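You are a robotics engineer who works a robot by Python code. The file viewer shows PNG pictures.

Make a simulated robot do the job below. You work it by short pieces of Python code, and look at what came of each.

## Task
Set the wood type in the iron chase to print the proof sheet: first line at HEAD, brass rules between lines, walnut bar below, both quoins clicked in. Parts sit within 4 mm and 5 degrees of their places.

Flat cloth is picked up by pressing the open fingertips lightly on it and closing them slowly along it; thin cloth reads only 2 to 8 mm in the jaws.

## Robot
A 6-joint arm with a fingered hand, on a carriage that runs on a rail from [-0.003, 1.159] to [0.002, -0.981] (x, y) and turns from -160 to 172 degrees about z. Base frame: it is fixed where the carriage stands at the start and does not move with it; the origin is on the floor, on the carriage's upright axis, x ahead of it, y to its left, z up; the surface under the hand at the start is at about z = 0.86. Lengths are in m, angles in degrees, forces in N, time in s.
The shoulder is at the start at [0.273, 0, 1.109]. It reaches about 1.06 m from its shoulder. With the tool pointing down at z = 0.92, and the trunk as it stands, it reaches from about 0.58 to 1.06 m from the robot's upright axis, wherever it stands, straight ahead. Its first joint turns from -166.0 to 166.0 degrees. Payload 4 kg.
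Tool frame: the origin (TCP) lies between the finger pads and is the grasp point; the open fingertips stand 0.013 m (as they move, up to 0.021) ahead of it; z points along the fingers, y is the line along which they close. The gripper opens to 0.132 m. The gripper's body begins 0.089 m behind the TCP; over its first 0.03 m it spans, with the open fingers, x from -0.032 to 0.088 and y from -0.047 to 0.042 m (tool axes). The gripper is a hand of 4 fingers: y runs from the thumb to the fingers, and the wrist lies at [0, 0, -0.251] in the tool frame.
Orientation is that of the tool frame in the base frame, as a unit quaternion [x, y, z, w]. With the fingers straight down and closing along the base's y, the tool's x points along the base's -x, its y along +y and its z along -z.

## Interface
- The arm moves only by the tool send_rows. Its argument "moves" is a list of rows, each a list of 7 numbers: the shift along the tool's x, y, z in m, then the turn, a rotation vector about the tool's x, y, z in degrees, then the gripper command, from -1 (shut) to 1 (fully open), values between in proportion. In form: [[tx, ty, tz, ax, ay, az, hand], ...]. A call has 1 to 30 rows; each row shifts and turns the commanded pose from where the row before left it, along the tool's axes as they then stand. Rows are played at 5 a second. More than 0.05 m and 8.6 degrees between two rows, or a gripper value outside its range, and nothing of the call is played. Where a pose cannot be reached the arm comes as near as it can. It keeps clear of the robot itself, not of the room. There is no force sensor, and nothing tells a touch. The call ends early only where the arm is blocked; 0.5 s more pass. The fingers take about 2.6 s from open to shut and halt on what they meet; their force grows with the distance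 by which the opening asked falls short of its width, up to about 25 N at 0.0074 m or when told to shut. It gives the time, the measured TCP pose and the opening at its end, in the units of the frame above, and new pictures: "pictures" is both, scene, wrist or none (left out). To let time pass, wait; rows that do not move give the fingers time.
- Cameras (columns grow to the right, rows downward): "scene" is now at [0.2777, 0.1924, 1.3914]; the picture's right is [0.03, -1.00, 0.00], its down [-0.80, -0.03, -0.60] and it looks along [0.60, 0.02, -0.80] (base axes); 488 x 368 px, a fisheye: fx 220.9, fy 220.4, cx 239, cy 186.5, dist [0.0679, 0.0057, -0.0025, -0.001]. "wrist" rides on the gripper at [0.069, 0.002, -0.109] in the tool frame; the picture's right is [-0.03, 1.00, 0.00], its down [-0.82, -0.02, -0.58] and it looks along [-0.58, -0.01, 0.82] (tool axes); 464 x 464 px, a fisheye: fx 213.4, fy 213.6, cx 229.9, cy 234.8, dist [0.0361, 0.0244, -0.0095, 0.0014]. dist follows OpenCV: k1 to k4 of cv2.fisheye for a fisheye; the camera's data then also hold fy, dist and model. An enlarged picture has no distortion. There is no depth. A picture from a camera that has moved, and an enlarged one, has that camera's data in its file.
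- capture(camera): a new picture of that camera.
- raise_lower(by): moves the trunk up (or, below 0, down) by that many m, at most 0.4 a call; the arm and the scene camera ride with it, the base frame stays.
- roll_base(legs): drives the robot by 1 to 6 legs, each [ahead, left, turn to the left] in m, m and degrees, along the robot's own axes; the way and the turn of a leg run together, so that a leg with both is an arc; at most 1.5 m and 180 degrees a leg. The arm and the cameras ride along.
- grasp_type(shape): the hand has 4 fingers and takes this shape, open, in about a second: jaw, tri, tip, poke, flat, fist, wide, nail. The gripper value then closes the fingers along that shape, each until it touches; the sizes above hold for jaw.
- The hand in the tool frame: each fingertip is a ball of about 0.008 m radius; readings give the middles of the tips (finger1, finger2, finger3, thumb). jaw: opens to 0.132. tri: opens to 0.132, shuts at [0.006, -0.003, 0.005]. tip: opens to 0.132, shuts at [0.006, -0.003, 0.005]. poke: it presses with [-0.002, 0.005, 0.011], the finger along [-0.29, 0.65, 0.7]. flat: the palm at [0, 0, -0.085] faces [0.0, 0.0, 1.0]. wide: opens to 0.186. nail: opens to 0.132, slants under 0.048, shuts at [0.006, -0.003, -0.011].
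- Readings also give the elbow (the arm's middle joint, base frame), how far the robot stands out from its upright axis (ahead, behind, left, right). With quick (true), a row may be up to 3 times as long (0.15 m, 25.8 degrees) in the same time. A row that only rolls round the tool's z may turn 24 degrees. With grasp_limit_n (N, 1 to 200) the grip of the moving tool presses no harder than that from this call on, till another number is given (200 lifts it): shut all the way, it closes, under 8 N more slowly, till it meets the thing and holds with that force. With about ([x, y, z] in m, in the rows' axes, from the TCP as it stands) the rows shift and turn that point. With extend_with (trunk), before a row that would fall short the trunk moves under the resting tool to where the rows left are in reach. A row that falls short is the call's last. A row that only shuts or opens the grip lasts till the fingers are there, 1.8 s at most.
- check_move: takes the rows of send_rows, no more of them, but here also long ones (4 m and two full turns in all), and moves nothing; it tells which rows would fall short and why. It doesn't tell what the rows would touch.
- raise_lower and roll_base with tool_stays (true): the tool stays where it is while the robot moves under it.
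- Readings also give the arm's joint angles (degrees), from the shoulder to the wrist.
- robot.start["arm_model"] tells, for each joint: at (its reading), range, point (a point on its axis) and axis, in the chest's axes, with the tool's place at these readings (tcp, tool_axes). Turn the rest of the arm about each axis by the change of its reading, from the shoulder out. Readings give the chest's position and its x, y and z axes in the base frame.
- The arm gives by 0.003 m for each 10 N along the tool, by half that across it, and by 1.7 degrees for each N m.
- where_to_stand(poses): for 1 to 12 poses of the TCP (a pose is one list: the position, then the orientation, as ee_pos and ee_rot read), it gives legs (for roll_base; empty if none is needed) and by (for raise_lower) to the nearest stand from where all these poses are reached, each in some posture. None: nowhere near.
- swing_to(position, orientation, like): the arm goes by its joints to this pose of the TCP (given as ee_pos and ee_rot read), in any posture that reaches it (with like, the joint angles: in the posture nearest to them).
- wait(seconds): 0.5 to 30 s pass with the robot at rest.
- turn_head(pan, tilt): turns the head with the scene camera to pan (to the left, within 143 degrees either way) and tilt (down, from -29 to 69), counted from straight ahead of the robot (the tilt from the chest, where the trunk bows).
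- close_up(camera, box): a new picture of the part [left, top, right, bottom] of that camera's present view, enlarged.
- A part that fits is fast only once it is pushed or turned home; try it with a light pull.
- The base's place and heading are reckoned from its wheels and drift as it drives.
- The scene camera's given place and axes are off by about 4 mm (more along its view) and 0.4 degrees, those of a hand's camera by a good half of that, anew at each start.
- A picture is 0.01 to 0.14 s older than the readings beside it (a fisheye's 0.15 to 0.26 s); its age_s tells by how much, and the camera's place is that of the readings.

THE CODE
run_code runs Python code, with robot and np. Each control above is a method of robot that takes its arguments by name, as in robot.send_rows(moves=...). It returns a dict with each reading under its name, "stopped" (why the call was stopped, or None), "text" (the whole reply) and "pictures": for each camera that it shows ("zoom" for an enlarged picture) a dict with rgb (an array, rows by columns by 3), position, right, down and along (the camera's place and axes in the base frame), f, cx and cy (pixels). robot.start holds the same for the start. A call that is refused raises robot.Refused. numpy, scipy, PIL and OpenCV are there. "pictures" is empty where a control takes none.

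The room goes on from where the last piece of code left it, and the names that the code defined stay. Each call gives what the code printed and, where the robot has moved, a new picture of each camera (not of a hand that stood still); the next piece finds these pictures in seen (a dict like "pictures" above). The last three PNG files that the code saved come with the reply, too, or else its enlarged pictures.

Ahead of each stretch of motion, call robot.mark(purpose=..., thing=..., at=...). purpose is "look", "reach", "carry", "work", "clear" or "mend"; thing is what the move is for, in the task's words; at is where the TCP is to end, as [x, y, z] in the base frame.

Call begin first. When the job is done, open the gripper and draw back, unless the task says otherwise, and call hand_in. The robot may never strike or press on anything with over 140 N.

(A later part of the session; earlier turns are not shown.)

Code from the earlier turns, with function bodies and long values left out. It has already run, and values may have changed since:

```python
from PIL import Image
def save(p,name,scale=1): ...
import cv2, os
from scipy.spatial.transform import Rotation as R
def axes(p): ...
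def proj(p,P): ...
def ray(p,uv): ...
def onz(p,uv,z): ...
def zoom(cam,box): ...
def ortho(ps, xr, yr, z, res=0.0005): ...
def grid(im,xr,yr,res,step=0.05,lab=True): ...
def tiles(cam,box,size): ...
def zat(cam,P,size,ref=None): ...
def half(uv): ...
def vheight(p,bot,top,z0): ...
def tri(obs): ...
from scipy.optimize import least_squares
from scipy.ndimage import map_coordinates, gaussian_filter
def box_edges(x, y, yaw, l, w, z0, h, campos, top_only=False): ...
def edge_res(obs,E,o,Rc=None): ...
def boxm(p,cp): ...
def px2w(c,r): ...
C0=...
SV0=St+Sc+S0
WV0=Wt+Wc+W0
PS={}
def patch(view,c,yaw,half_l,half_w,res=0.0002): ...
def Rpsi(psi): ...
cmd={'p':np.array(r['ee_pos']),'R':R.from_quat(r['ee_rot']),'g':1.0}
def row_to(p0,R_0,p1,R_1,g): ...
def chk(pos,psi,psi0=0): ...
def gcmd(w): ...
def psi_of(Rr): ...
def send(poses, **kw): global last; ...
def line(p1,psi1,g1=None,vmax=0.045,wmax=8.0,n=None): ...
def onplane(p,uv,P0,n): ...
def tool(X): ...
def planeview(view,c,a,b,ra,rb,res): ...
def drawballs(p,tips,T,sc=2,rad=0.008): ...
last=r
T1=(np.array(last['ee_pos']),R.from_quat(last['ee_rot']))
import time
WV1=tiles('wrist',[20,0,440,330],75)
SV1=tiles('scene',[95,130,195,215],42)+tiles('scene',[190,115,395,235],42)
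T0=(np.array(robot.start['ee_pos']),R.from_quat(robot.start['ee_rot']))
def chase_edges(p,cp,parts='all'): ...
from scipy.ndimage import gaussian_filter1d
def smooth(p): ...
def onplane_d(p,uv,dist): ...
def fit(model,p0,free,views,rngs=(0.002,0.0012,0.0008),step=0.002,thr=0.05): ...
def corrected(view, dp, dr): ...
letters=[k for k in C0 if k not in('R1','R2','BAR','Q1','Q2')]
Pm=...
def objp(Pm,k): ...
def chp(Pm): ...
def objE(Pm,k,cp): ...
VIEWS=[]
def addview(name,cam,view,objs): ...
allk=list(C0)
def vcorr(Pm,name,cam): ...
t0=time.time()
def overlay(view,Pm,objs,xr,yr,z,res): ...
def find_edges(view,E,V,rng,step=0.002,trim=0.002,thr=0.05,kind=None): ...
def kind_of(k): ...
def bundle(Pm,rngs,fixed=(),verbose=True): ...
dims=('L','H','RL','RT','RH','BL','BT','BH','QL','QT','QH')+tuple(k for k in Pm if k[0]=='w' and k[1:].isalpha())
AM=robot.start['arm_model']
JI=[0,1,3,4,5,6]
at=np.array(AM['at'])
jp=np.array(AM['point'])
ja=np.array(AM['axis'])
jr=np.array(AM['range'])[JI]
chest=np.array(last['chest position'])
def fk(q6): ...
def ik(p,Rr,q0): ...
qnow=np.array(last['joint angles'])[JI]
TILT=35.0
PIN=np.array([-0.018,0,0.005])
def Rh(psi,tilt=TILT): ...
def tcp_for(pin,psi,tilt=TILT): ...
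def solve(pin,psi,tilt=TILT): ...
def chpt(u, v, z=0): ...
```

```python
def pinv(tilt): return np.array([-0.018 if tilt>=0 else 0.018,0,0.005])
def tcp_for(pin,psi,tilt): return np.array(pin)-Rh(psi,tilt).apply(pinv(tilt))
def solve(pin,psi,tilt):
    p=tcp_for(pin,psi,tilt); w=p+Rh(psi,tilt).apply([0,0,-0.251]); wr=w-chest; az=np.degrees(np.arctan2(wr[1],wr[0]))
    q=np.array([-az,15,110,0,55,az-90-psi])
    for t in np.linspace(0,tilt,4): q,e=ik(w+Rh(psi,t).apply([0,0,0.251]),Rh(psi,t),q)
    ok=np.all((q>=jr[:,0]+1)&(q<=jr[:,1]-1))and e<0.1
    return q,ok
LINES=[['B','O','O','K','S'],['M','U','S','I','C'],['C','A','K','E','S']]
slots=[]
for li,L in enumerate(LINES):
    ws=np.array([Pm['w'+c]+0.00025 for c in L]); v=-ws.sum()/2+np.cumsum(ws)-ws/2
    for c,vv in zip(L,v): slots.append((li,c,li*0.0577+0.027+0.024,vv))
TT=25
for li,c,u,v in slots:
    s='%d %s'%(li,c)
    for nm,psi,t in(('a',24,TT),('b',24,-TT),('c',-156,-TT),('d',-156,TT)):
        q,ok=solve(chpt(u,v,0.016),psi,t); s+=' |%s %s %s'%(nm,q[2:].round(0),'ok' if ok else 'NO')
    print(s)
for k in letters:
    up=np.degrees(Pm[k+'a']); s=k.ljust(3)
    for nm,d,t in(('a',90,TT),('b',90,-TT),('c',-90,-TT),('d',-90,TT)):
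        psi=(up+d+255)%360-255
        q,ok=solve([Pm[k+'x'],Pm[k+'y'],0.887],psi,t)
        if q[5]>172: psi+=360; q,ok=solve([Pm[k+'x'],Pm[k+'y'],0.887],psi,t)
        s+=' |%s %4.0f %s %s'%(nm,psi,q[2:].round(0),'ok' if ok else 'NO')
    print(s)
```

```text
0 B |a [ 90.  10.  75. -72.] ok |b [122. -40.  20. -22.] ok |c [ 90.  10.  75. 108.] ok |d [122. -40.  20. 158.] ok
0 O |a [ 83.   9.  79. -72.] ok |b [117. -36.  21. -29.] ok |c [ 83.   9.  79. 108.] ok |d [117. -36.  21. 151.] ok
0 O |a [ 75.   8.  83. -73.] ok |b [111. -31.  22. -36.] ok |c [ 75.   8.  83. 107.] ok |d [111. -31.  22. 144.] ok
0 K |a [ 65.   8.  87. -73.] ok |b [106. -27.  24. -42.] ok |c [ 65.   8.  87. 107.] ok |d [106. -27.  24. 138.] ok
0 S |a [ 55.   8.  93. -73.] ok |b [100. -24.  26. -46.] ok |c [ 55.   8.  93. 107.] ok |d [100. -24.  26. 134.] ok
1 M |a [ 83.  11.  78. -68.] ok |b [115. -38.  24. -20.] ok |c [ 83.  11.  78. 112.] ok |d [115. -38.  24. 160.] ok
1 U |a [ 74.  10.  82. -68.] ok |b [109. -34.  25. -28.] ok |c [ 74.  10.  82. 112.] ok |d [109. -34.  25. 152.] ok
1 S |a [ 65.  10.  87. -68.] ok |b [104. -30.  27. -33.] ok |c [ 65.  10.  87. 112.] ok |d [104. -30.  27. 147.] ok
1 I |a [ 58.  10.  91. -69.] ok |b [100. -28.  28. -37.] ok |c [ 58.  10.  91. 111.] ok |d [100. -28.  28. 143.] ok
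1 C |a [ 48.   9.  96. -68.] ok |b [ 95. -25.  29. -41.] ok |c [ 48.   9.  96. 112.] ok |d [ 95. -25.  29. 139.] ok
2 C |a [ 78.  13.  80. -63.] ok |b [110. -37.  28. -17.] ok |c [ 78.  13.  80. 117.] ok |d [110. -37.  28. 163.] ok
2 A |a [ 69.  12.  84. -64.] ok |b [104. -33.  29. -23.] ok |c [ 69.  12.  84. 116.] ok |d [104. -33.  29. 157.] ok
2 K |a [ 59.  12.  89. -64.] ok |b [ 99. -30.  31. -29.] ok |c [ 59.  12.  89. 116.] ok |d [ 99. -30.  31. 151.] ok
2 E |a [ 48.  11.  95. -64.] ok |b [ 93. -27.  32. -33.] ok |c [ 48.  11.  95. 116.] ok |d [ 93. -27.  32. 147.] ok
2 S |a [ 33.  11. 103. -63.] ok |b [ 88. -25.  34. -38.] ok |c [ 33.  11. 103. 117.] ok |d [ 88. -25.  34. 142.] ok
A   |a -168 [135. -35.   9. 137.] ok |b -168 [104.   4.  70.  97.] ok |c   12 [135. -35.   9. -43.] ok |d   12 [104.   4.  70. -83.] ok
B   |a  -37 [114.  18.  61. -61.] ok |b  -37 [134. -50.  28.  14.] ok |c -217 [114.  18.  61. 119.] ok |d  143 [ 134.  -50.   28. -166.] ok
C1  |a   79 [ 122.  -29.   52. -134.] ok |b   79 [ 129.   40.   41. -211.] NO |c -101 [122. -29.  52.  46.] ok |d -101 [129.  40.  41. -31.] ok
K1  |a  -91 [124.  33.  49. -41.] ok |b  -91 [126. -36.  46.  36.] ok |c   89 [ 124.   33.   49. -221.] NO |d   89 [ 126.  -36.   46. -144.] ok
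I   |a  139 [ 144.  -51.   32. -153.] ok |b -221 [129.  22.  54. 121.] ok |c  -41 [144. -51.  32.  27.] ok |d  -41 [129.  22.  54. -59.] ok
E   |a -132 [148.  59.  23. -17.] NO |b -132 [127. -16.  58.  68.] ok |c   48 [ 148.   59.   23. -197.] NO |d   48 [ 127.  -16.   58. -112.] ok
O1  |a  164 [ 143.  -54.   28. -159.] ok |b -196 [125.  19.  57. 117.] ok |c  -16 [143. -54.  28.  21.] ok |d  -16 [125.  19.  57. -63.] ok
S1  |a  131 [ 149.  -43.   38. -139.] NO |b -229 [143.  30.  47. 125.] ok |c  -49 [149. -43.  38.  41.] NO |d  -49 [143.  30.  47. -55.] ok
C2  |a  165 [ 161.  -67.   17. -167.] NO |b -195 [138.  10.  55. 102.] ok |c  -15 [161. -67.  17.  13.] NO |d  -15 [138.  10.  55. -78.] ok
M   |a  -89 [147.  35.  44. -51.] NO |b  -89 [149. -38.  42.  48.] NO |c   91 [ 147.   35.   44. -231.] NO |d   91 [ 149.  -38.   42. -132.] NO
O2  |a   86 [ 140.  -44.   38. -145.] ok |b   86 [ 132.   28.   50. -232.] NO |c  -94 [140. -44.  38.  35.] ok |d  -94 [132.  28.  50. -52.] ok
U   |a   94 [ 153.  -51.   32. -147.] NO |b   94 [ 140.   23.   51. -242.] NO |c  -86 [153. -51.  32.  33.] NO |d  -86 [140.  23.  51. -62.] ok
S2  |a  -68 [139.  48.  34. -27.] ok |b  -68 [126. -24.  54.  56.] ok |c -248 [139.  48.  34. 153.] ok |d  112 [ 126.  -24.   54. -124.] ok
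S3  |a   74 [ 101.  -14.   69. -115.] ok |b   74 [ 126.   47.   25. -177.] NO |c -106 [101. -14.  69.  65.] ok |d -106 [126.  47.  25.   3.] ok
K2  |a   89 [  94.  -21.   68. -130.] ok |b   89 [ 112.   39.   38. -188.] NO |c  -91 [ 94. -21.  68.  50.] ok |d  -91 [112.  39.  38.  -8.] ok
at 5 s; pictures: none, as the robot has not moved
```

```python
cmd.update(tilt=0.0,w=0.064,wmax=0.132)
def G(w): return float(np.clip(2*w/cmd['wmax']-1,-1,1))
def Rh(psi,tilt): return Rpsi(psi)*R.from_euler('y',tilt,degrees=True)
def pin_now(): return cmd['p']+cmd['R'].apply(PIN)
def state(): return np.array([*pin_now(),cmd['psi'],cmd['tilt'],cmd['w']])
def pose_of(s): Rr=Rh(s[3],s[4]); return (np.array(s[:3])-Rr.apply(PIN),Rr,G(s[5]))
def play(states,settle=0,**kw):
    states=[np.array(s,float) for s in states]; states+= [states[-1]]*settle
    P=[pose_of(s) for s in states]; p,Rr=cmd['p'],cmd['R']
    for pp,RR,g in P:
        assert np.linalg.norm(pp-p)<0.0499 and np.degrees((Rr.inv()*RR).magnitude())<8.59,(np.linalg.norm(pp-p),np.degrees((Rr.inv()*RR).magnitude())); p,Rr=pp,RR
    r=send(P,**kw); cmd.update(psi=states[-1][3],tilt=states[-1][4],w=states[-1][5]); return r
def prof(n):
    # trapezoid, fractions after each of n rows
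    v=np.minimum(np.minimum(np.arange(1,n+1),np.arange(n,0,-1))/2.5,1.0); return np.cumsum(v)/v.sum()
def seg(s0,s1,vmax=0.046,arc=0.0,nmin=1):
    s0=np.array(s0,float); s1=np.array(s1,float)
    for n in range(nmin,200):
        f=prof(n); S=[s0+(s1-s0)*x for x in f]
        for s,x in zip(S,f): s[2]+=arc*np.sqrt(max(0,np.sin(np.pi*x)))*(x<1-1e-9)
        P=[pose_of(s) for s in [s0]+S]
        if all(np.linalg.norm(a[0]-b[0])<=vmax and np.degrees((a[1].inv()*b[1]).magnitude())<=8.45 for a,b in zip(P,P[1:])): return S
CAMT=[]
def wview(box=None,size=75,center=None,span=150):
    if center is not None:
        ref=robot.capture(camera='wrist')['pictures']['wrist']; u,v=proj(ref,center)[0]; box=[max(0,u-span/2),max(0,v-span/2),min(464,u+span/2),min(464,v+span/2)]
    V=tiles('wrist',box,size); T=(np.array(last['ee_pos']),R.from_quat(last['ee_rot']))
    CAMT.append((T[1].inv().apply(V[0]['position']-T[0]),T[1].inv().apply(axes(V[0])),cmd['R'].inv().apply(V[0]['position']-cmd['p']),cmd['R'].inv().apply(axes(V[0]))))
    return V
k='B'; psi=np.degrees(Pm[k+'a'])+90
robot.mark(purpose='reach',thing='wood type B',at=[float(x) for x in tcp_for([Pm['Bx'],Pm['By'],0.886],psi,25)])
r=play(seg(state(),[Pm['Bx'],Pm['By'],Pm['ztray']+0.015+0.028,psi,25,0.056]),settle=3); print(r['text'])
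WV2=wview([10,30,450,350]); print(CAMT[-1])
zs2=zoom('scene',[255,95,335,175]); zw2=zoom('wrist',[130,140,330,340]); T2=(np.array(last['ee_pos']),R.from_quat(last['ee_rot']))
Image.fromarray(drawballs(zw2,r['fingertips'],T2,2)).save('a.png'); Image.fromarray(drawballs(zs2,r['fingertips'],T2)).save('b.png')
```

```text
t 6.7 rows 7 pos [0.7109, 0.0941, 0.9258] err mm [ 0.7 -0.3 -0.5] rot [ 0.01 -0.25  0.02] w 0.0561 stopped None
time_s: 6.7
ee_pos: [0.7109, 0.0941, 0.9258]
ee_rot: [0.312, 0.925, 0.07, -0.203]
grip_width: 0.0561
shape: tip
fingertips: [[0.0175, 0.0362, 0.0051], [-0.0188, 0.0358, 0.0049], [-0.0186, -0.0366, 0.0045], [0.0185, -0.0365, 0.0049]]
joint angles: [-3.5, 22.5, 0.0, 113.5, 17.8, 64.3, -59.8]
elbow: [0.5036, 0.0133, 1.3957]
joints allow a turn about the tool's z of: [230.0, -110.0]
trunk travel left (down, up): [-0.335, 0.293]
robot x, y, heading: [0.0005, -0.0021, -0.1]
stands out: [0.849, 0.3, 1.39, 1.211]
chest position: [0.3042, -0.0002, 1.0198]
chest axes: [[1.0, 0.0, 0.0], [0.0, 1.0, 0.0], [0.0, 0.0, 1.0]]
head pan, tilt: [1.8, 53.1]
(array([ 0.0688866 ,  0.0012038 , -0.10762471]), array([[-2.70146561e-02,  9.99677123e-01, -8.88082812e-04],
       [-8.15182090e-01, -2.25868253e-02, -5.78638208e-01],
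       [-5.78510723e-01, -1.49059231e-02,  8.15586063e-01]]), array([ 0.06833743,  0.00098106, -0.1072247 ]), array([[-0.02550109,  0.99971151, -0.00339534],
       [-0.81329848, -0.02276399, -0.58127581],
       [-0.58122487, -0.0120597 ,  0.81370122]]))
at 7 s; pictures: scene, wrist, a.png, b.png
```

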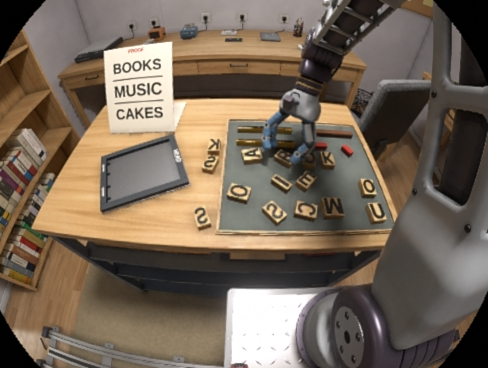

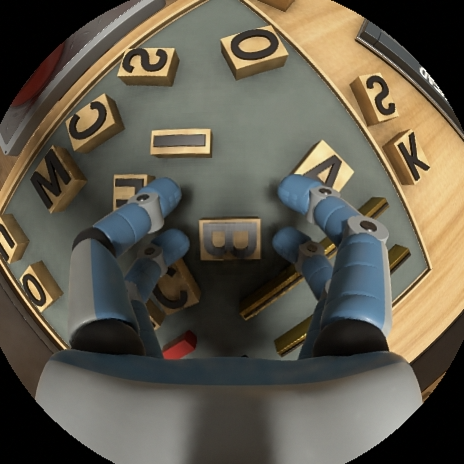

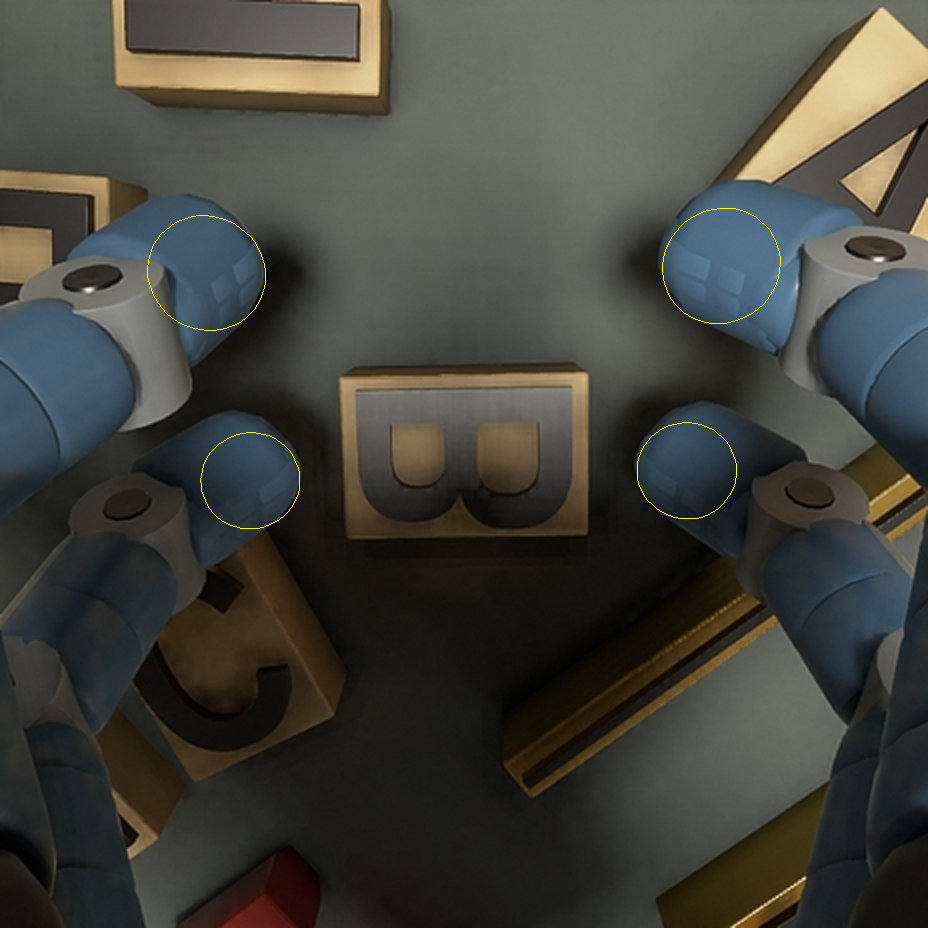

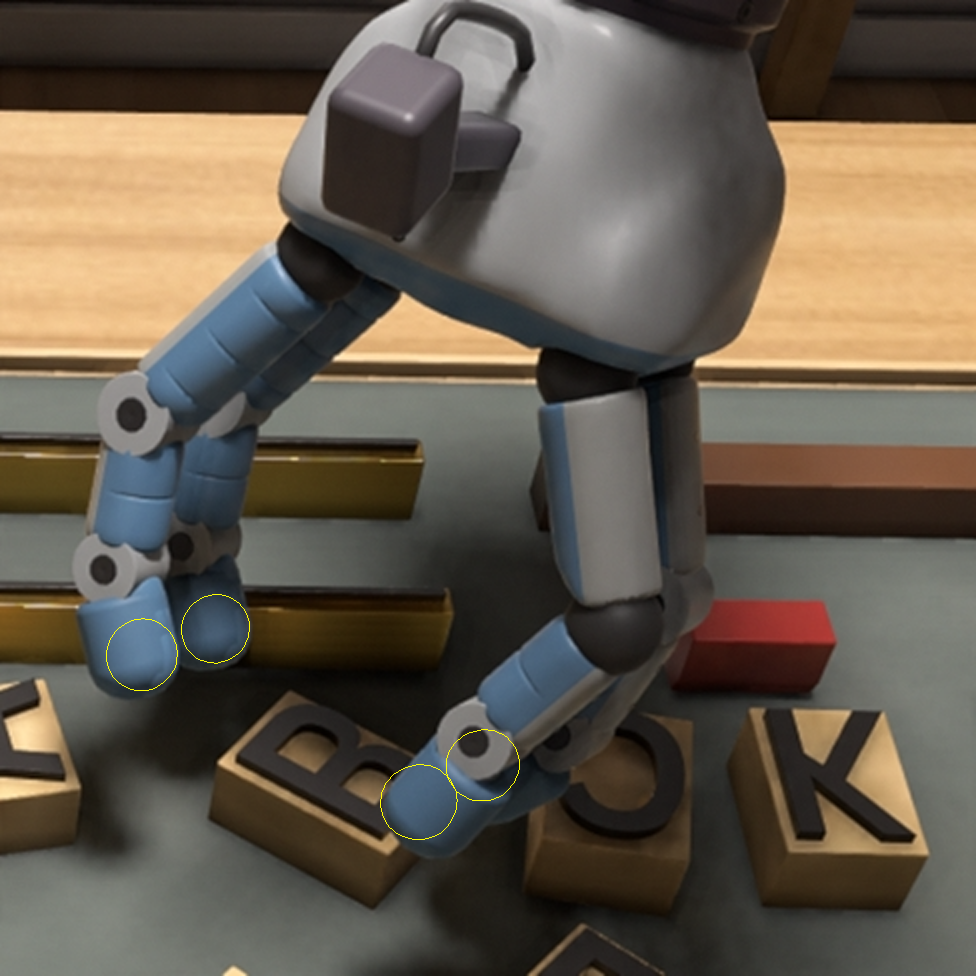

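```python
addview('W2','w',WV2,['B','I','O1','S1','C2','M','K2','S3','O2'])
sd=bundle(Pm,(0.002,0.0012,0.0008,0.0006))
def toolpose(view,name):
    # tool pose from the camera's (smooth) pose and the mean mount
    A=axes(view[0]); Rm=R.from_matrix(MOUNT_A.T); Rt=R.from_matrix(A.T)*Rm.inv(); return view[0]['position']-Rt.apply(MOUNT_P),Rt
for v,T in((WV0,T0),(WV1,T1)): CAMT.insert(0,(T[1].inv().apply(v[0]['position']-T[0]),T[1].inv().apply(axes(v[0])),None,None))
def upd_mount():
    global MOUNT_P,MOUNT_A
    MOUNT_P=np.mean([c[0] for c in CAMT],0); MOUNT_A=R.from_matrix([c[1].T for c in CAMT]).mean().as_matrix().T
upd_mount(); print(MOUNT_P,MOUNT_A)
Tt=toolpose(WV2,'W2')
zwc=corrected([zw2],*vcorr(Pm,'W2','w'))[0]; zsc=corrected([zs2],*vcorr(Pm,'S1','s'))[0]
pw=[(663,262),(672,222),(700,190),(730,181),(765,182),(820,204),(858,222),(680,303),(715,326),(775,352)]
psn=[(79,603),(85,650),(95,683),(125,697),(150,695),(172,675),(177,650),(165,590)]
def capres(x):
    A=Tt[0]+Tt[1].apply([x[4],x[0],x[1]]); d=Tt[1].apply([0,np.sin(x[2]),-np.cos(x[2])]); out=[]
    ss=A+np.linspace(0,0.03,61)[:,None]*d
    for p,pts in((zwc,pw),(zsc,psn)):
        for uv in pts:
            rr=ray(p,half(uv))[0]; out.append(np.linalg.norm(np.cross(ss-p['position'],rr),axis=1).min()-x[3])
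    return np.array(out)*1000
s=least_squares(capres,[0.038,0.005,0.6,0.01,0.018],x_scale=0.001); print(s.x[[4,0,1,3]].round(4),np.degrees(s.x[2]),s.fun.round(1))
for nm,uvs,uvw in [('dip',(103,571),(873,249))]:
    X,err=tri([(zsc,half(uvs)),(zwc,half(uvw))]); print(nm,Tt[1].inv().apply(X-Tt[0]).round(4),np.round(err,4))
```

```text
S0 1906 med 0.049 own [ 0.02  0.06  0.11  0.05  0.03 -0.01]
S1 1703 med 0.056 own [-0.02 -0.05 -0.08 -0.08 -0.08  0.03]
W0 1257 med 0.058 own [-0.   -0.05 -0.05  0.08 -0.02 -1.57]
W1 1052 med 0.061 own [ 0.04  0.23  0.23 -0.56 -0.3   0.95]
W2 517 med 0.104 own [-0.01 -0.25 -0.12  0.56  0.25  0.46]
ztray 866.66 (0.98); ztab 857.68 (0.98); L 47.53 (0.09); H 19.75 (0.07); RL 165.25 (0.36); RT 9.64 (0.14); RH 19.62 (0.10); BL 165.12 (0.51); BT 17.53 (0.15); BH 17.26 (0.14); QL 35.57 (0.20); QT 15.71 (0.20); QH 16.82 (0.27); cx 682.60 (1.33); cy 477.93 (1.35); cyaw -1150.83 (1.76); cW 167.81 (0.37); cL 200.79 (0.40); ct 17.46 (0.07); czt 875.87 (1.09); czb 864.70 (1.10); wA 38.17 (0.14); wB 32.14 (0.14); wC 33.54 (0.13); wK 32.56 (0.11); wI 19.70 (0.11); wE 30.61 (0.13); wO 35.16 (0.12); wS 29.03 (0.09); wM 45.71 (0.16); wU 36.23 (0.22); w0 1.16 (1.11); w1 -3.47 (0.83); w2 2.76 (0.88); w3 1.99 (0.78); w4 -1.77 (1.01); w5 -3.91 (1.55); s0 -1.32 (1.01); s1 0.64 (0.86); s2 4.95 (0.98); s3 -2.27 (0.88); s4 -3.18 (1.21); s5 0.79 (1.52)
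[ 0.06962041  0.0018449  -0.10818058] [[-2.55371021e-02  9.99673540e-01 -8.18822057e-04]
 [-8.16238341e-01 -2.13240470e-02 -5.77321622e-01]
 [-5.77150610e-01 -1.40747672e-02  8.16516426e-01]]
[0.0222 0.0398 0.0089 0.0098] 33.38885060838022 [ 0.2  0.2  0.4  0.1  0.2 -0.2 -0.8  0.2  0.2 -0.3 -0.1  0.4  0.4 -0.6
 -0.3 -0.   0.1 -0.3]
dip [ 0.03    0.0502 -0.0083] [0.     0.0001]
at 7 s; pictures: none, as the robot has not moved
```

```python
def finger_sil(view_cam_zoom_fn,Tt,w):
    out=[]
    for sx,sy in((1,1),(-1,1),(-1,-1),(1,-1)):
        c=Tt[0]+Tt[1].apply([0.018*sx,sy*(w/2+0.013),0.001]); p=zat('wrist',c,76); out.append(((sx,sy),p))
    return out
FS=finger_sil(None,Tt,0.056)
ims=[];SIL=[]
for (sx,sy),p in FS:
    im=gaussian_filter(p['rgb'].astype(np.float32),(1,1,0)); m=((im[...,2]+5)/(im[...,0]+5)>1.32).astype(np.uint8)
    m=cv2.morphologyEx(m,cv2.MORPH_OPEN,np.ones((5,5),np.uint8)); n,lab=cv2.connectedComponents(m)
    uv=proj(p,Tt[0]+Tt[1].apply([0.018*sx,sy*0.036,0.005]))[0].round().astype(int); m=(lab==lab[uv[1],uv[0]]).astype(np.uint8)
    ct=max(cv2.findContours(m,cv2.RETR_EXTERNAL,cv2.CHAIN_APPROX_NONE)[0],key=len)[::6,0].astype(float)
    A=Tt[0]+Tt[1].apply([0.018*sx,sy*0.038,0.005]); d=Tt[1].apply([0,sy*np.sin(0.6),-np.cos(0.6)]); t=np.linspace(0,0.03,61); ss=A+t[:,None]*d
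    keep=[]
    for q in ct:
        dd=np.linalg.norm(np.cross(ss-p['position'],ray(p,q)[0]),axis=1)
        if abs(dd.min()-0.0098)<0.0025 and t[dd.argmin()]<0.009: keep.append(q)
    SIL.append((sx,sy,np.array([Tt[1].inv().apply(ray(p,q)[0]) for q in keep])))
    v=p['rgb'].copy()
    for q in keep: cv2.circle(v,(int(q[0]),int(q[1])),1,(255,255,0),-1)
    ims.append(v)
Image.fromarray(np.vstack([np.hstack([ims[3],ims[0]]),np.hstack([ims[2],ims[1]])])).save('a.png')
dr=vcorr(Pm,'W2','w')[1]; Rc=MOUNT_A.T@R.from_rotvec([Pm['w3'],Pm['w4'],Pm['w5']]).as_matrix()@MOUNT_A
def silres(x):
    o=MOUNT_P+x[:3]; out=[]
    for sx,sy,D in SIL:
        ss=np.array([0.018*sx,sy*x[3],0.005])+np.linspace(0,0.03,121)[:,None]*np.array([0,sy*np.sin(x[4]),-np.cos(x[4])])
        out.append(np.linalg.norm(np.cross((ss-o)[None],(D@Rc.T)[:,None]),axis=2).min(1)-x[5])
    return np.concatenate(out)*1000
s=least_squares(silres,[0,0,0,0.038,0.6,0.0098],x_scale=0.001,loss='cauchy',f_scale=0.3); print((s.x*1000).round(2),np.degrees(s.x[4]),np.median(np.abs(s.fun)))
print('cam offset in camera axes',(MOUNT_A@s.x[:3]*1000).round(2),' bundle, tool axes',(np.array([Pm['w0'],Pm['w1'],Pm['w2']])@MOUNT_A*1000).round(2))
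Image.fromarray(overlay(corrected(WV2,*vcorr(Pm,'W2','w')),Pm,allk,(0.50,0.90),(-0.2,0.32),0.885,0.0004)).save('b.png')
```

```text
[ -3.75  -0.     3.38  37.61 467.11   9.46] 26.76354735367489 0.22565930879645502
cam offset in camera axes [0.09 1.11 4.93]  bundle, tool axes [1.21 1.19 4.26]
at 7 s; pictures: a.png, b.png
```

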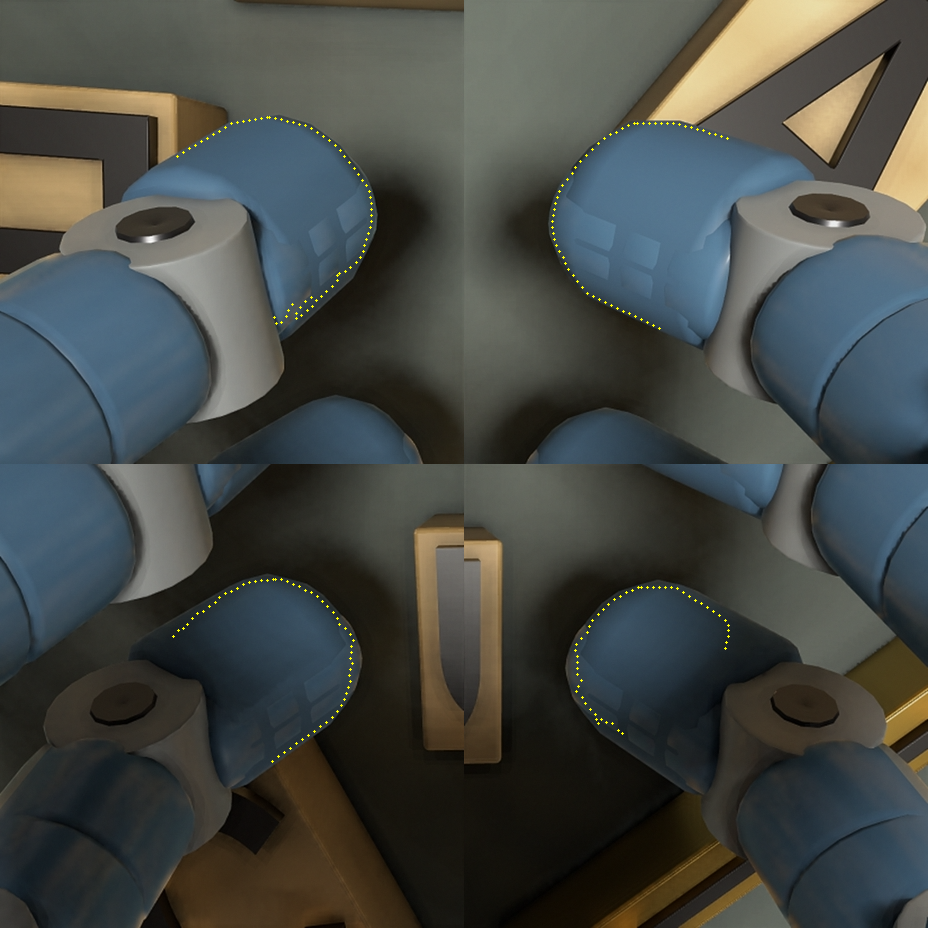

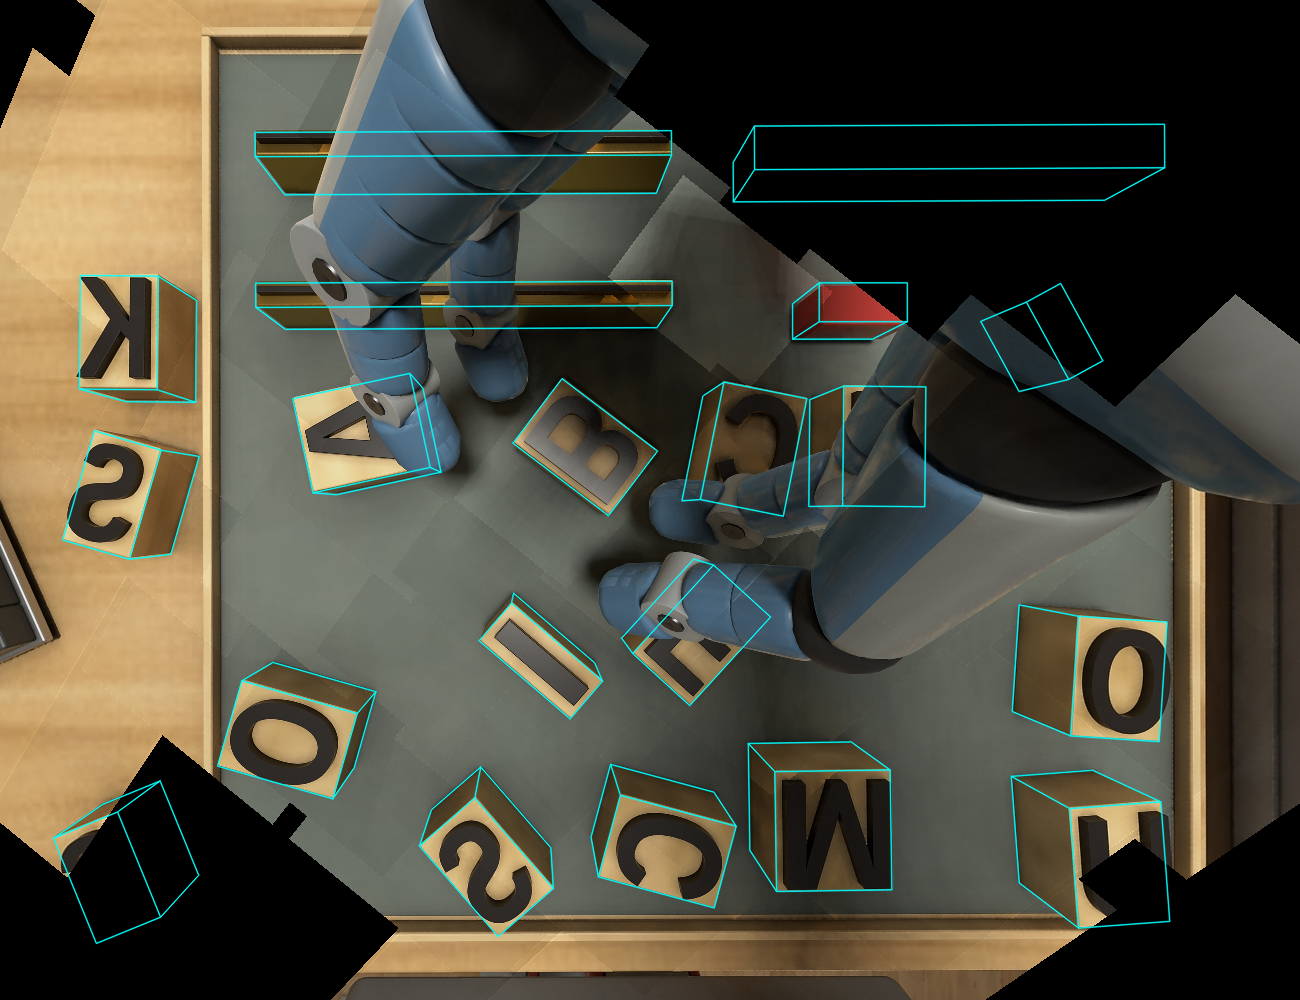

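```python
r=robot.wait(seconds=0.5); last=r; print(r['ee_pos'],r['ee_rot'],r['fingertips'])
WV2b=wview([10,30,450,350]); print(CAMT[-1][:2])
print(WV2[0]['position'],WV2b[0]['position'],WV2[0]['age_s'],WV2b[0]['age_s']); print(axes(WV2[0]),axes(WV2b[0]))
for i in (7,12,17,22,27):
    a=cv2.cvtColor(WV2[i]['rgb'],cv2.COLOR_RGB2GRAY).astype(np.float32); b=cv2.cvtColor(WV2b[i]['rgb'],cv2.COLOR_RGB2GRAY).astype(np.float32)
    print(i,WV2[i]['f'],np.round(cv2.phaseCorrelate(a,b)[0],2))
```

```text
[0.7108, 0.0941, 0.9258] [0.312, 0.926, 0.069, -0.202] [[0.0175, 0.0362, 0.0051], [-0.0188, 0.0358, 0.0049], [-0.0186, -0.0366, 0.0045], [0.0185, -0.0365, 0.0049]]
(array([ 0.06870321,  0.00110026, -0.1077658 ]), array([[-0.02751542,  0.99958536, -0.00201925],
       [-0.81667051, -0.02366735, -0.57661943],
       [-0.57647656, -0.0141942 ,  0.81701041]]))
[0.6976 0.1053 1.0524] [0.6974 0.1054 1.0524] 0.225 0.236
[[ 0.6258  0.78   -0.0077]
 [ 0.7676 -0.6141  0.1831]
 [ 0.1381 -0.1205 -0.9831]] [[ 0.6258  0.7799 -0.0079]
 [ 0.7676 -0.6141  0.1835]
 [ 0.1383 -0.1209 -0.983 ]]
7 696.9 [-1.3  -0.63]
12 617.7 [-0.98 -1.55]
17 1048.1 [0.32 0.36]
22 1271.5 [1.18 3.3 ]
27 1180.2 [0.24 0.01]
at 7 s; pictures: scene, wrist, 375_zoom.png, 376_zoom.png, 377_zoom.png
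```

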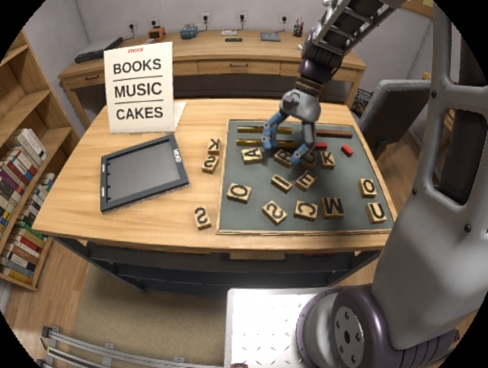

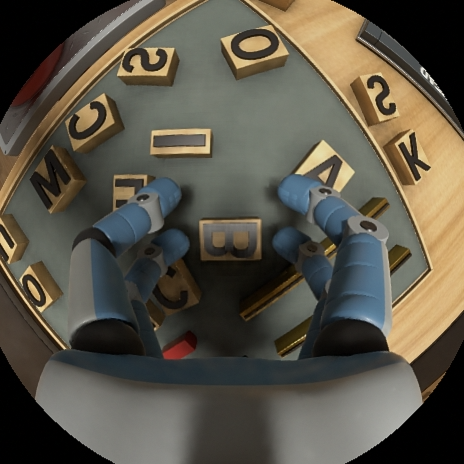

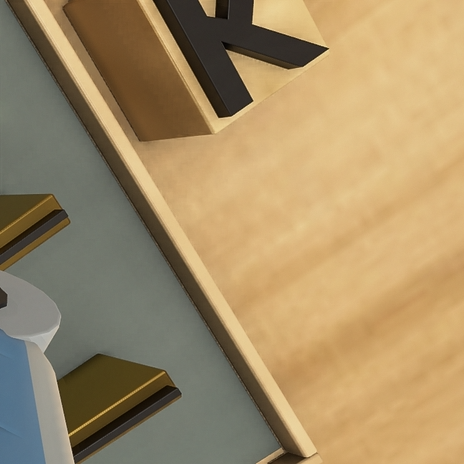

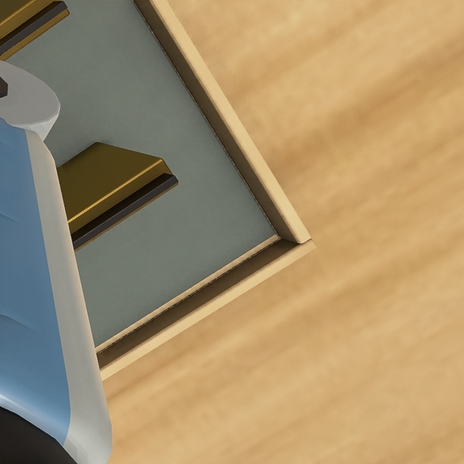

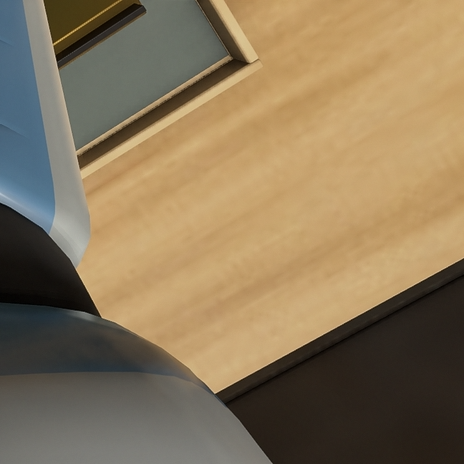

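```python
VIEWS[-1]=('W2','w',WV2b,VIEWS[-1][3]); upd_mount()
sd=bundle(Pm,(0.0015,0.001,0.0007,0.0006))
print('bundle, tool axes',(np.array([Pm['w0'],Pm['w1'],Pm['w2']])@MOUNT_A*1000).round(2))
Tt=toolpose(WV2b,'W2'); print(Tt[0],cmd['p'],np.degrees((Tt[1]*cmd['R'].inv()).as_rotvec()))
FS=finger_sil(None,Tt,0.056); zs2=zoom('scene',[262,122,318,178])
Image.fromarray(np.vstack([np.hstack([FS[3][1]['rgb'],FS[0][1]['rgb']]),np.hstack([FS[2][1]['rgb'],FS[1][1]['rgb']])])).save('a.png')
save(zs2,'b.png',2)
```

```text
S0 1909 med 0.05 own [-0.03  0.07  0.1   0.05  0.04 -0.  ]
S1 1681 med 0.055 own [ 0.02 -0.07 -0.07 -0.08 -0.06  0.05]
W0 1338 med 0.059 own [-0.03 -0.05 -0.07  0.13 -0.15 -1.36]
W1 1050 med 0.059 own [ 0.08  0.33  0.19 -0.54 -0.25  1.29]
W2 770 med 0.075 own [-0.03 -0.35 -0.03  0.48  0.28 -0.01]
ztray 865.89 (0.97); ztab 856.90 (0.97); L 47.55 (0.09); H 19.75 (0.07); RL 165.31 (0.36); RT 9.63 (0.14); RH 19.62 (0.10); BL 165.25 (0.50); BT 17.54 (0.15); BH 17.26 (0.14); QL 35.59 (0.20); QT 15.71 (0.21); QH 16.81 (0.27); cx 684.55 (1.30); cy 476.98 (1.33); cyaw -1153.23 (1.68); cW 167.88 (0.37); cL 200.80 (0.39); ct 17.46 (0.06); czt 875.09 (1.07); czb 863.91 (1.08); wA 38.19 (0.14); wB 32.16 (0.13); wC 33.61 (0.12); wK 32.58 (0.11); wI 19.72 (0.10); wE 30.62 (0.13); wO 35.20 (0.11); wS 29.07 (0.09); wM 45.72 (0.16); wU 36.25 (0.22); w0 1.03 (1.10); w1 -2.90 (0.83); w2 4.19 (0.87); w3 1.56 (0.74); w4 -3.22 (0.96); w5 -2.15 (1.52); s0 -1.41 (0.99); s1 0.31 (0.85); s2 6.21 (0.97); s3 -1.95 (0.86); s4 -1.49 (1.19); s5 2.72 (1.46)
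bundle, tool axes [-0.08  1.03  5.09]
[0.71079112 0.09340301 0.92521808] [0.71021956 0.09444085 0.92634078] [-0.10437148 -0.32222817 -0.02860713]
at 7 s; pictures: a.png, b.png
```

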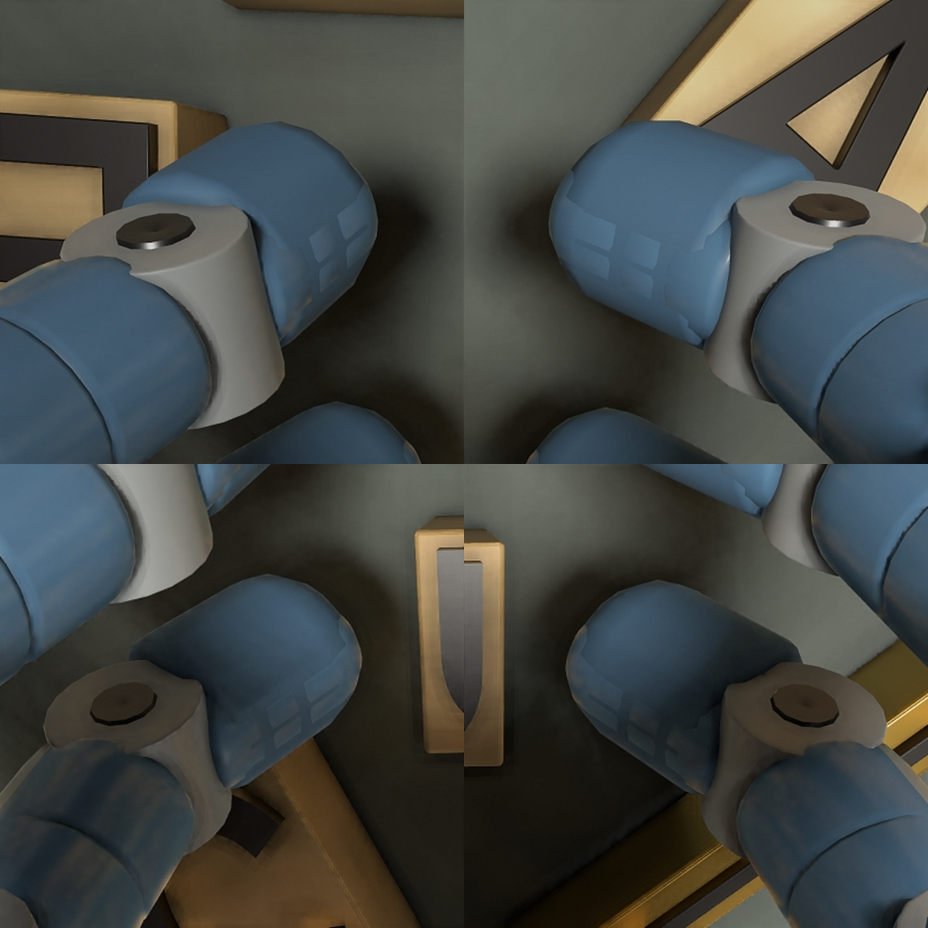

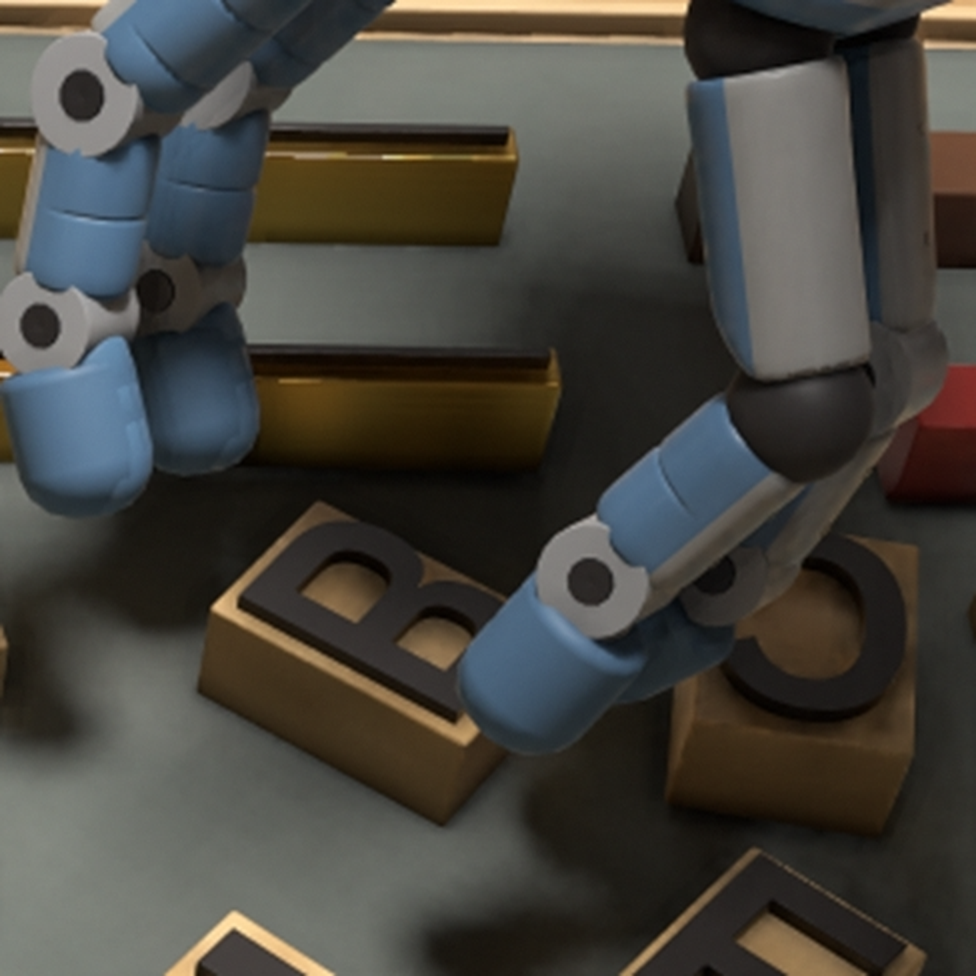

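```python
Rc=MOUNT_A.T@R.from_rotvec([Pm['w3'],Pm['w4'],Pm['w5']]).as_matrix()@MOUNT_A
def tray_(i,uv): return np.array([Rc@Tt[1].inv().apply(d) for d in ray(FS[i][1],np.array(uv,float))])
pins={0:(829-464,208),1:(805-464,702-464),2:(122,704-464),3:(156,228)}
near={3:[(61,250),(80,226),(120,207),(175,202),(215,205),(245,213),(247,232),(225,255),(190,272),(150,279)],
      0:[(x-464,y) for x,y in[(737,205),(765,188),(810,181),(860,184),(895,196),(920,222),(924,236),(790,252),(755,238),(737,220)]],
      2:[(x,y-464) for x,y in[(45,722),(60,686),(100,665),(140,660),(185,676),(202,692),(190,728),(150,750)]],
      1:[(x-464,y-464) for x,y in[(725,690),(750,664),(790,657),(840,667),(875,695),(886,720),(780,748),(745,728)]]}
far={3:[(190,428),(230,420),(260,403),(280,385)],0:[(x-464,y) for x,y in[(715,375),(735,393),(755,401)]],
     2:[(x,y-464) for x,y in[(192,852),(215,835),(228,815)]],1:[(x-464,y-464) for x,y in[(705,818),(715,840),(733,855)]]}
def kres(x):
    o=MOUNT_P+np.array([x[0],x[1],0]); yd,zd,rc,hl,c=x[2:]; out=[]
    for i in range(4):
        sx,sy=FS[i][0]
        def hit(uv,xx): D=tray_(i,uv); return (o+D*((xx-o[0])/D[:,0])[:,None])[:,1:]-[sy*yd,zd]
        out+=list(hit([pins[i]],0.018*sx+c)[0]*2)
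        out+=list(np.linalg.norm(hit(near[i],0.018*sx+hl),axis=1)-rc); out+=list(np.linalg.norm(hit(far[i],0.018*sx-hl),axis=1)-rc)
    return np.array(out)*1000
s=least_squares(kres,[0,0,0.05,-0.012,0.008,0.008,0.009],x_scale=0.001,loss='cauchy',f_scale=0.5); print((s.x*1000).round(2),np.median(abs(s.fun)),s.fun.round(1))
print(np.sqrt(np.diag(np.linalg.inv(s.jac.T@s.jac)))*1000*0.4)
```

```text
[ -2.55   0.2   48.25 -14.41   7.99   7.91   8.43] 0.47607853938318007 [ 0.1  0.2 -0.3 -0.8 -0.1  0.8  0.5 -0.4  0.1  1.8  1.3  0.4 -0.4  0.1
  0.1 -0.2  0.  -0.1  0.1  0.5  0.7 -0.1 -0.3 -0.2 -0.2 -0.3  0.2  0.2
  0.1 -0.8 -0.3  0.7  0.6 -0.2 -1.1 -0.1  0.8  0.5 -0.3 -0.2 -0.3 12.5
 -5.8 -2.  -6.2 -4.8 -1.2  2.   5.   6.6  7.7  7.9  6.8  5.   6.4  6.5
  6.4]
[0.24985978 0.1040292  0.18952739 0.35880928 0.14392775 0.1244719
 0.13635511]
at 7 s; pictures: none, as the robot has not moved
```

```python
OFF_F=np.array([-0.003,0.0001,0.0034])
Rc=MOUNT_A.T@R.from_rotvec([Pm['w3'],Pm['w4'],Pm['w5']]).as_matrix()
CAM_R=Rc.copy()                 # camera axes as columns, tool frame
CAM_P=MOUNT_P+OFF_F             # camera place against the fingers
def hand_of(v):
    Rt=R.from_matrix(axes(v[0]).T@CAM_R.T); return v[0]['position']-Rt.apply(CAM_P),Rt
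def pin_of(v): p,Rt=hand_of(v); return p+Rt.apply(PIN)
vc=corrected(WV2b,*vcorr(Pm,'W2','w')); pa=pin_of(vc); dl=pa-pin_now(); print('actual pin',pa,'offset from command',dl*1000, psi_of(hand_of(vc)[1]))
def clearance(pin,psi,tilt,w,skip=(),objs=None):
    Rr=Rh(psi,tilt); out={}
    for k in objs or [q for q in C0 if q not in GONE]:
        if k in skip: continue
        x,y,a,l,wd,z0,h=objp(Pm,k); best=1
        for sx in(0,0.036):
            for sy in(1,-1):
                P=np.array(pin)+Rr.apply(np.array([sx,sy*(w/2+0.0095),0])+np.linspace(0,0.02,11)[:,None]*[0,sy*np.sin(0.6),-np.cos(0.6)])
                q=R.from_euler('z',-a).apply(P-[x,y,z0])
                for ins,hh in((0,h),(0.003,h+0.003 if k in letters else h)):
                    d=np.maximum(np.abs(q[:,:2])-[l/2-ins,wd/2-ins],0); dz=np.maximum(q[:,2]-hh,0); best=min(best,np.sqrt((d**2).sum(1)+dz**2).min()-0.0095)
        if best<0.004: out[k]=round(best*1000,1)
    return out
GONE=set()
GH=0.0153
goal=np.array([Pm['Bx'],Pm['By'],Pm['ztray']+GH]); print(clearance(goal,cmd['psi'],25,0.054,skip=['B']))
s0=state(); s1=s0.copy(); s1[:3]=goal-dl
a=s1.copy(); a[2]=s0[2]-0.008; b=s1.copy(); b[2]+=0.008; b[5]=0.053; s1[5]=0.053; c=s1.copy(); c[5]=0.043
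r=play([a,b,s1,s1,c],settle=2); print(r['fingertips'],r['grip_width'])
z=zoom('wrist',[150,150,310,310]); save(z,'a.png',2); save(zoom('scene',[262,130,318,186]),'b.png',2)
```

```text
actual pin [0.71972217 0.08781206 0.91279241] offset from command [-1.78839244  1.98318361 -1.40970356] -37.358959285736795
{'C1': np.float64(0.2)}
t 9.3 rows 7 pos [0.7127, 0.0924, 0.8953] err mm [0.1 0.6 0.6] rot [-0.01 -0.24 -0.09] w 0.044 stopped None
[[0.0174, 0.0298, 0.005], [-0.0183, 0.0308, 0.0064], [-0.0169, -0.0305, 0.0053], [0.018, -0.0291, 0.0049]] 0.044
at 9 s; pictures: scene, wrist, a.png, b.png
```

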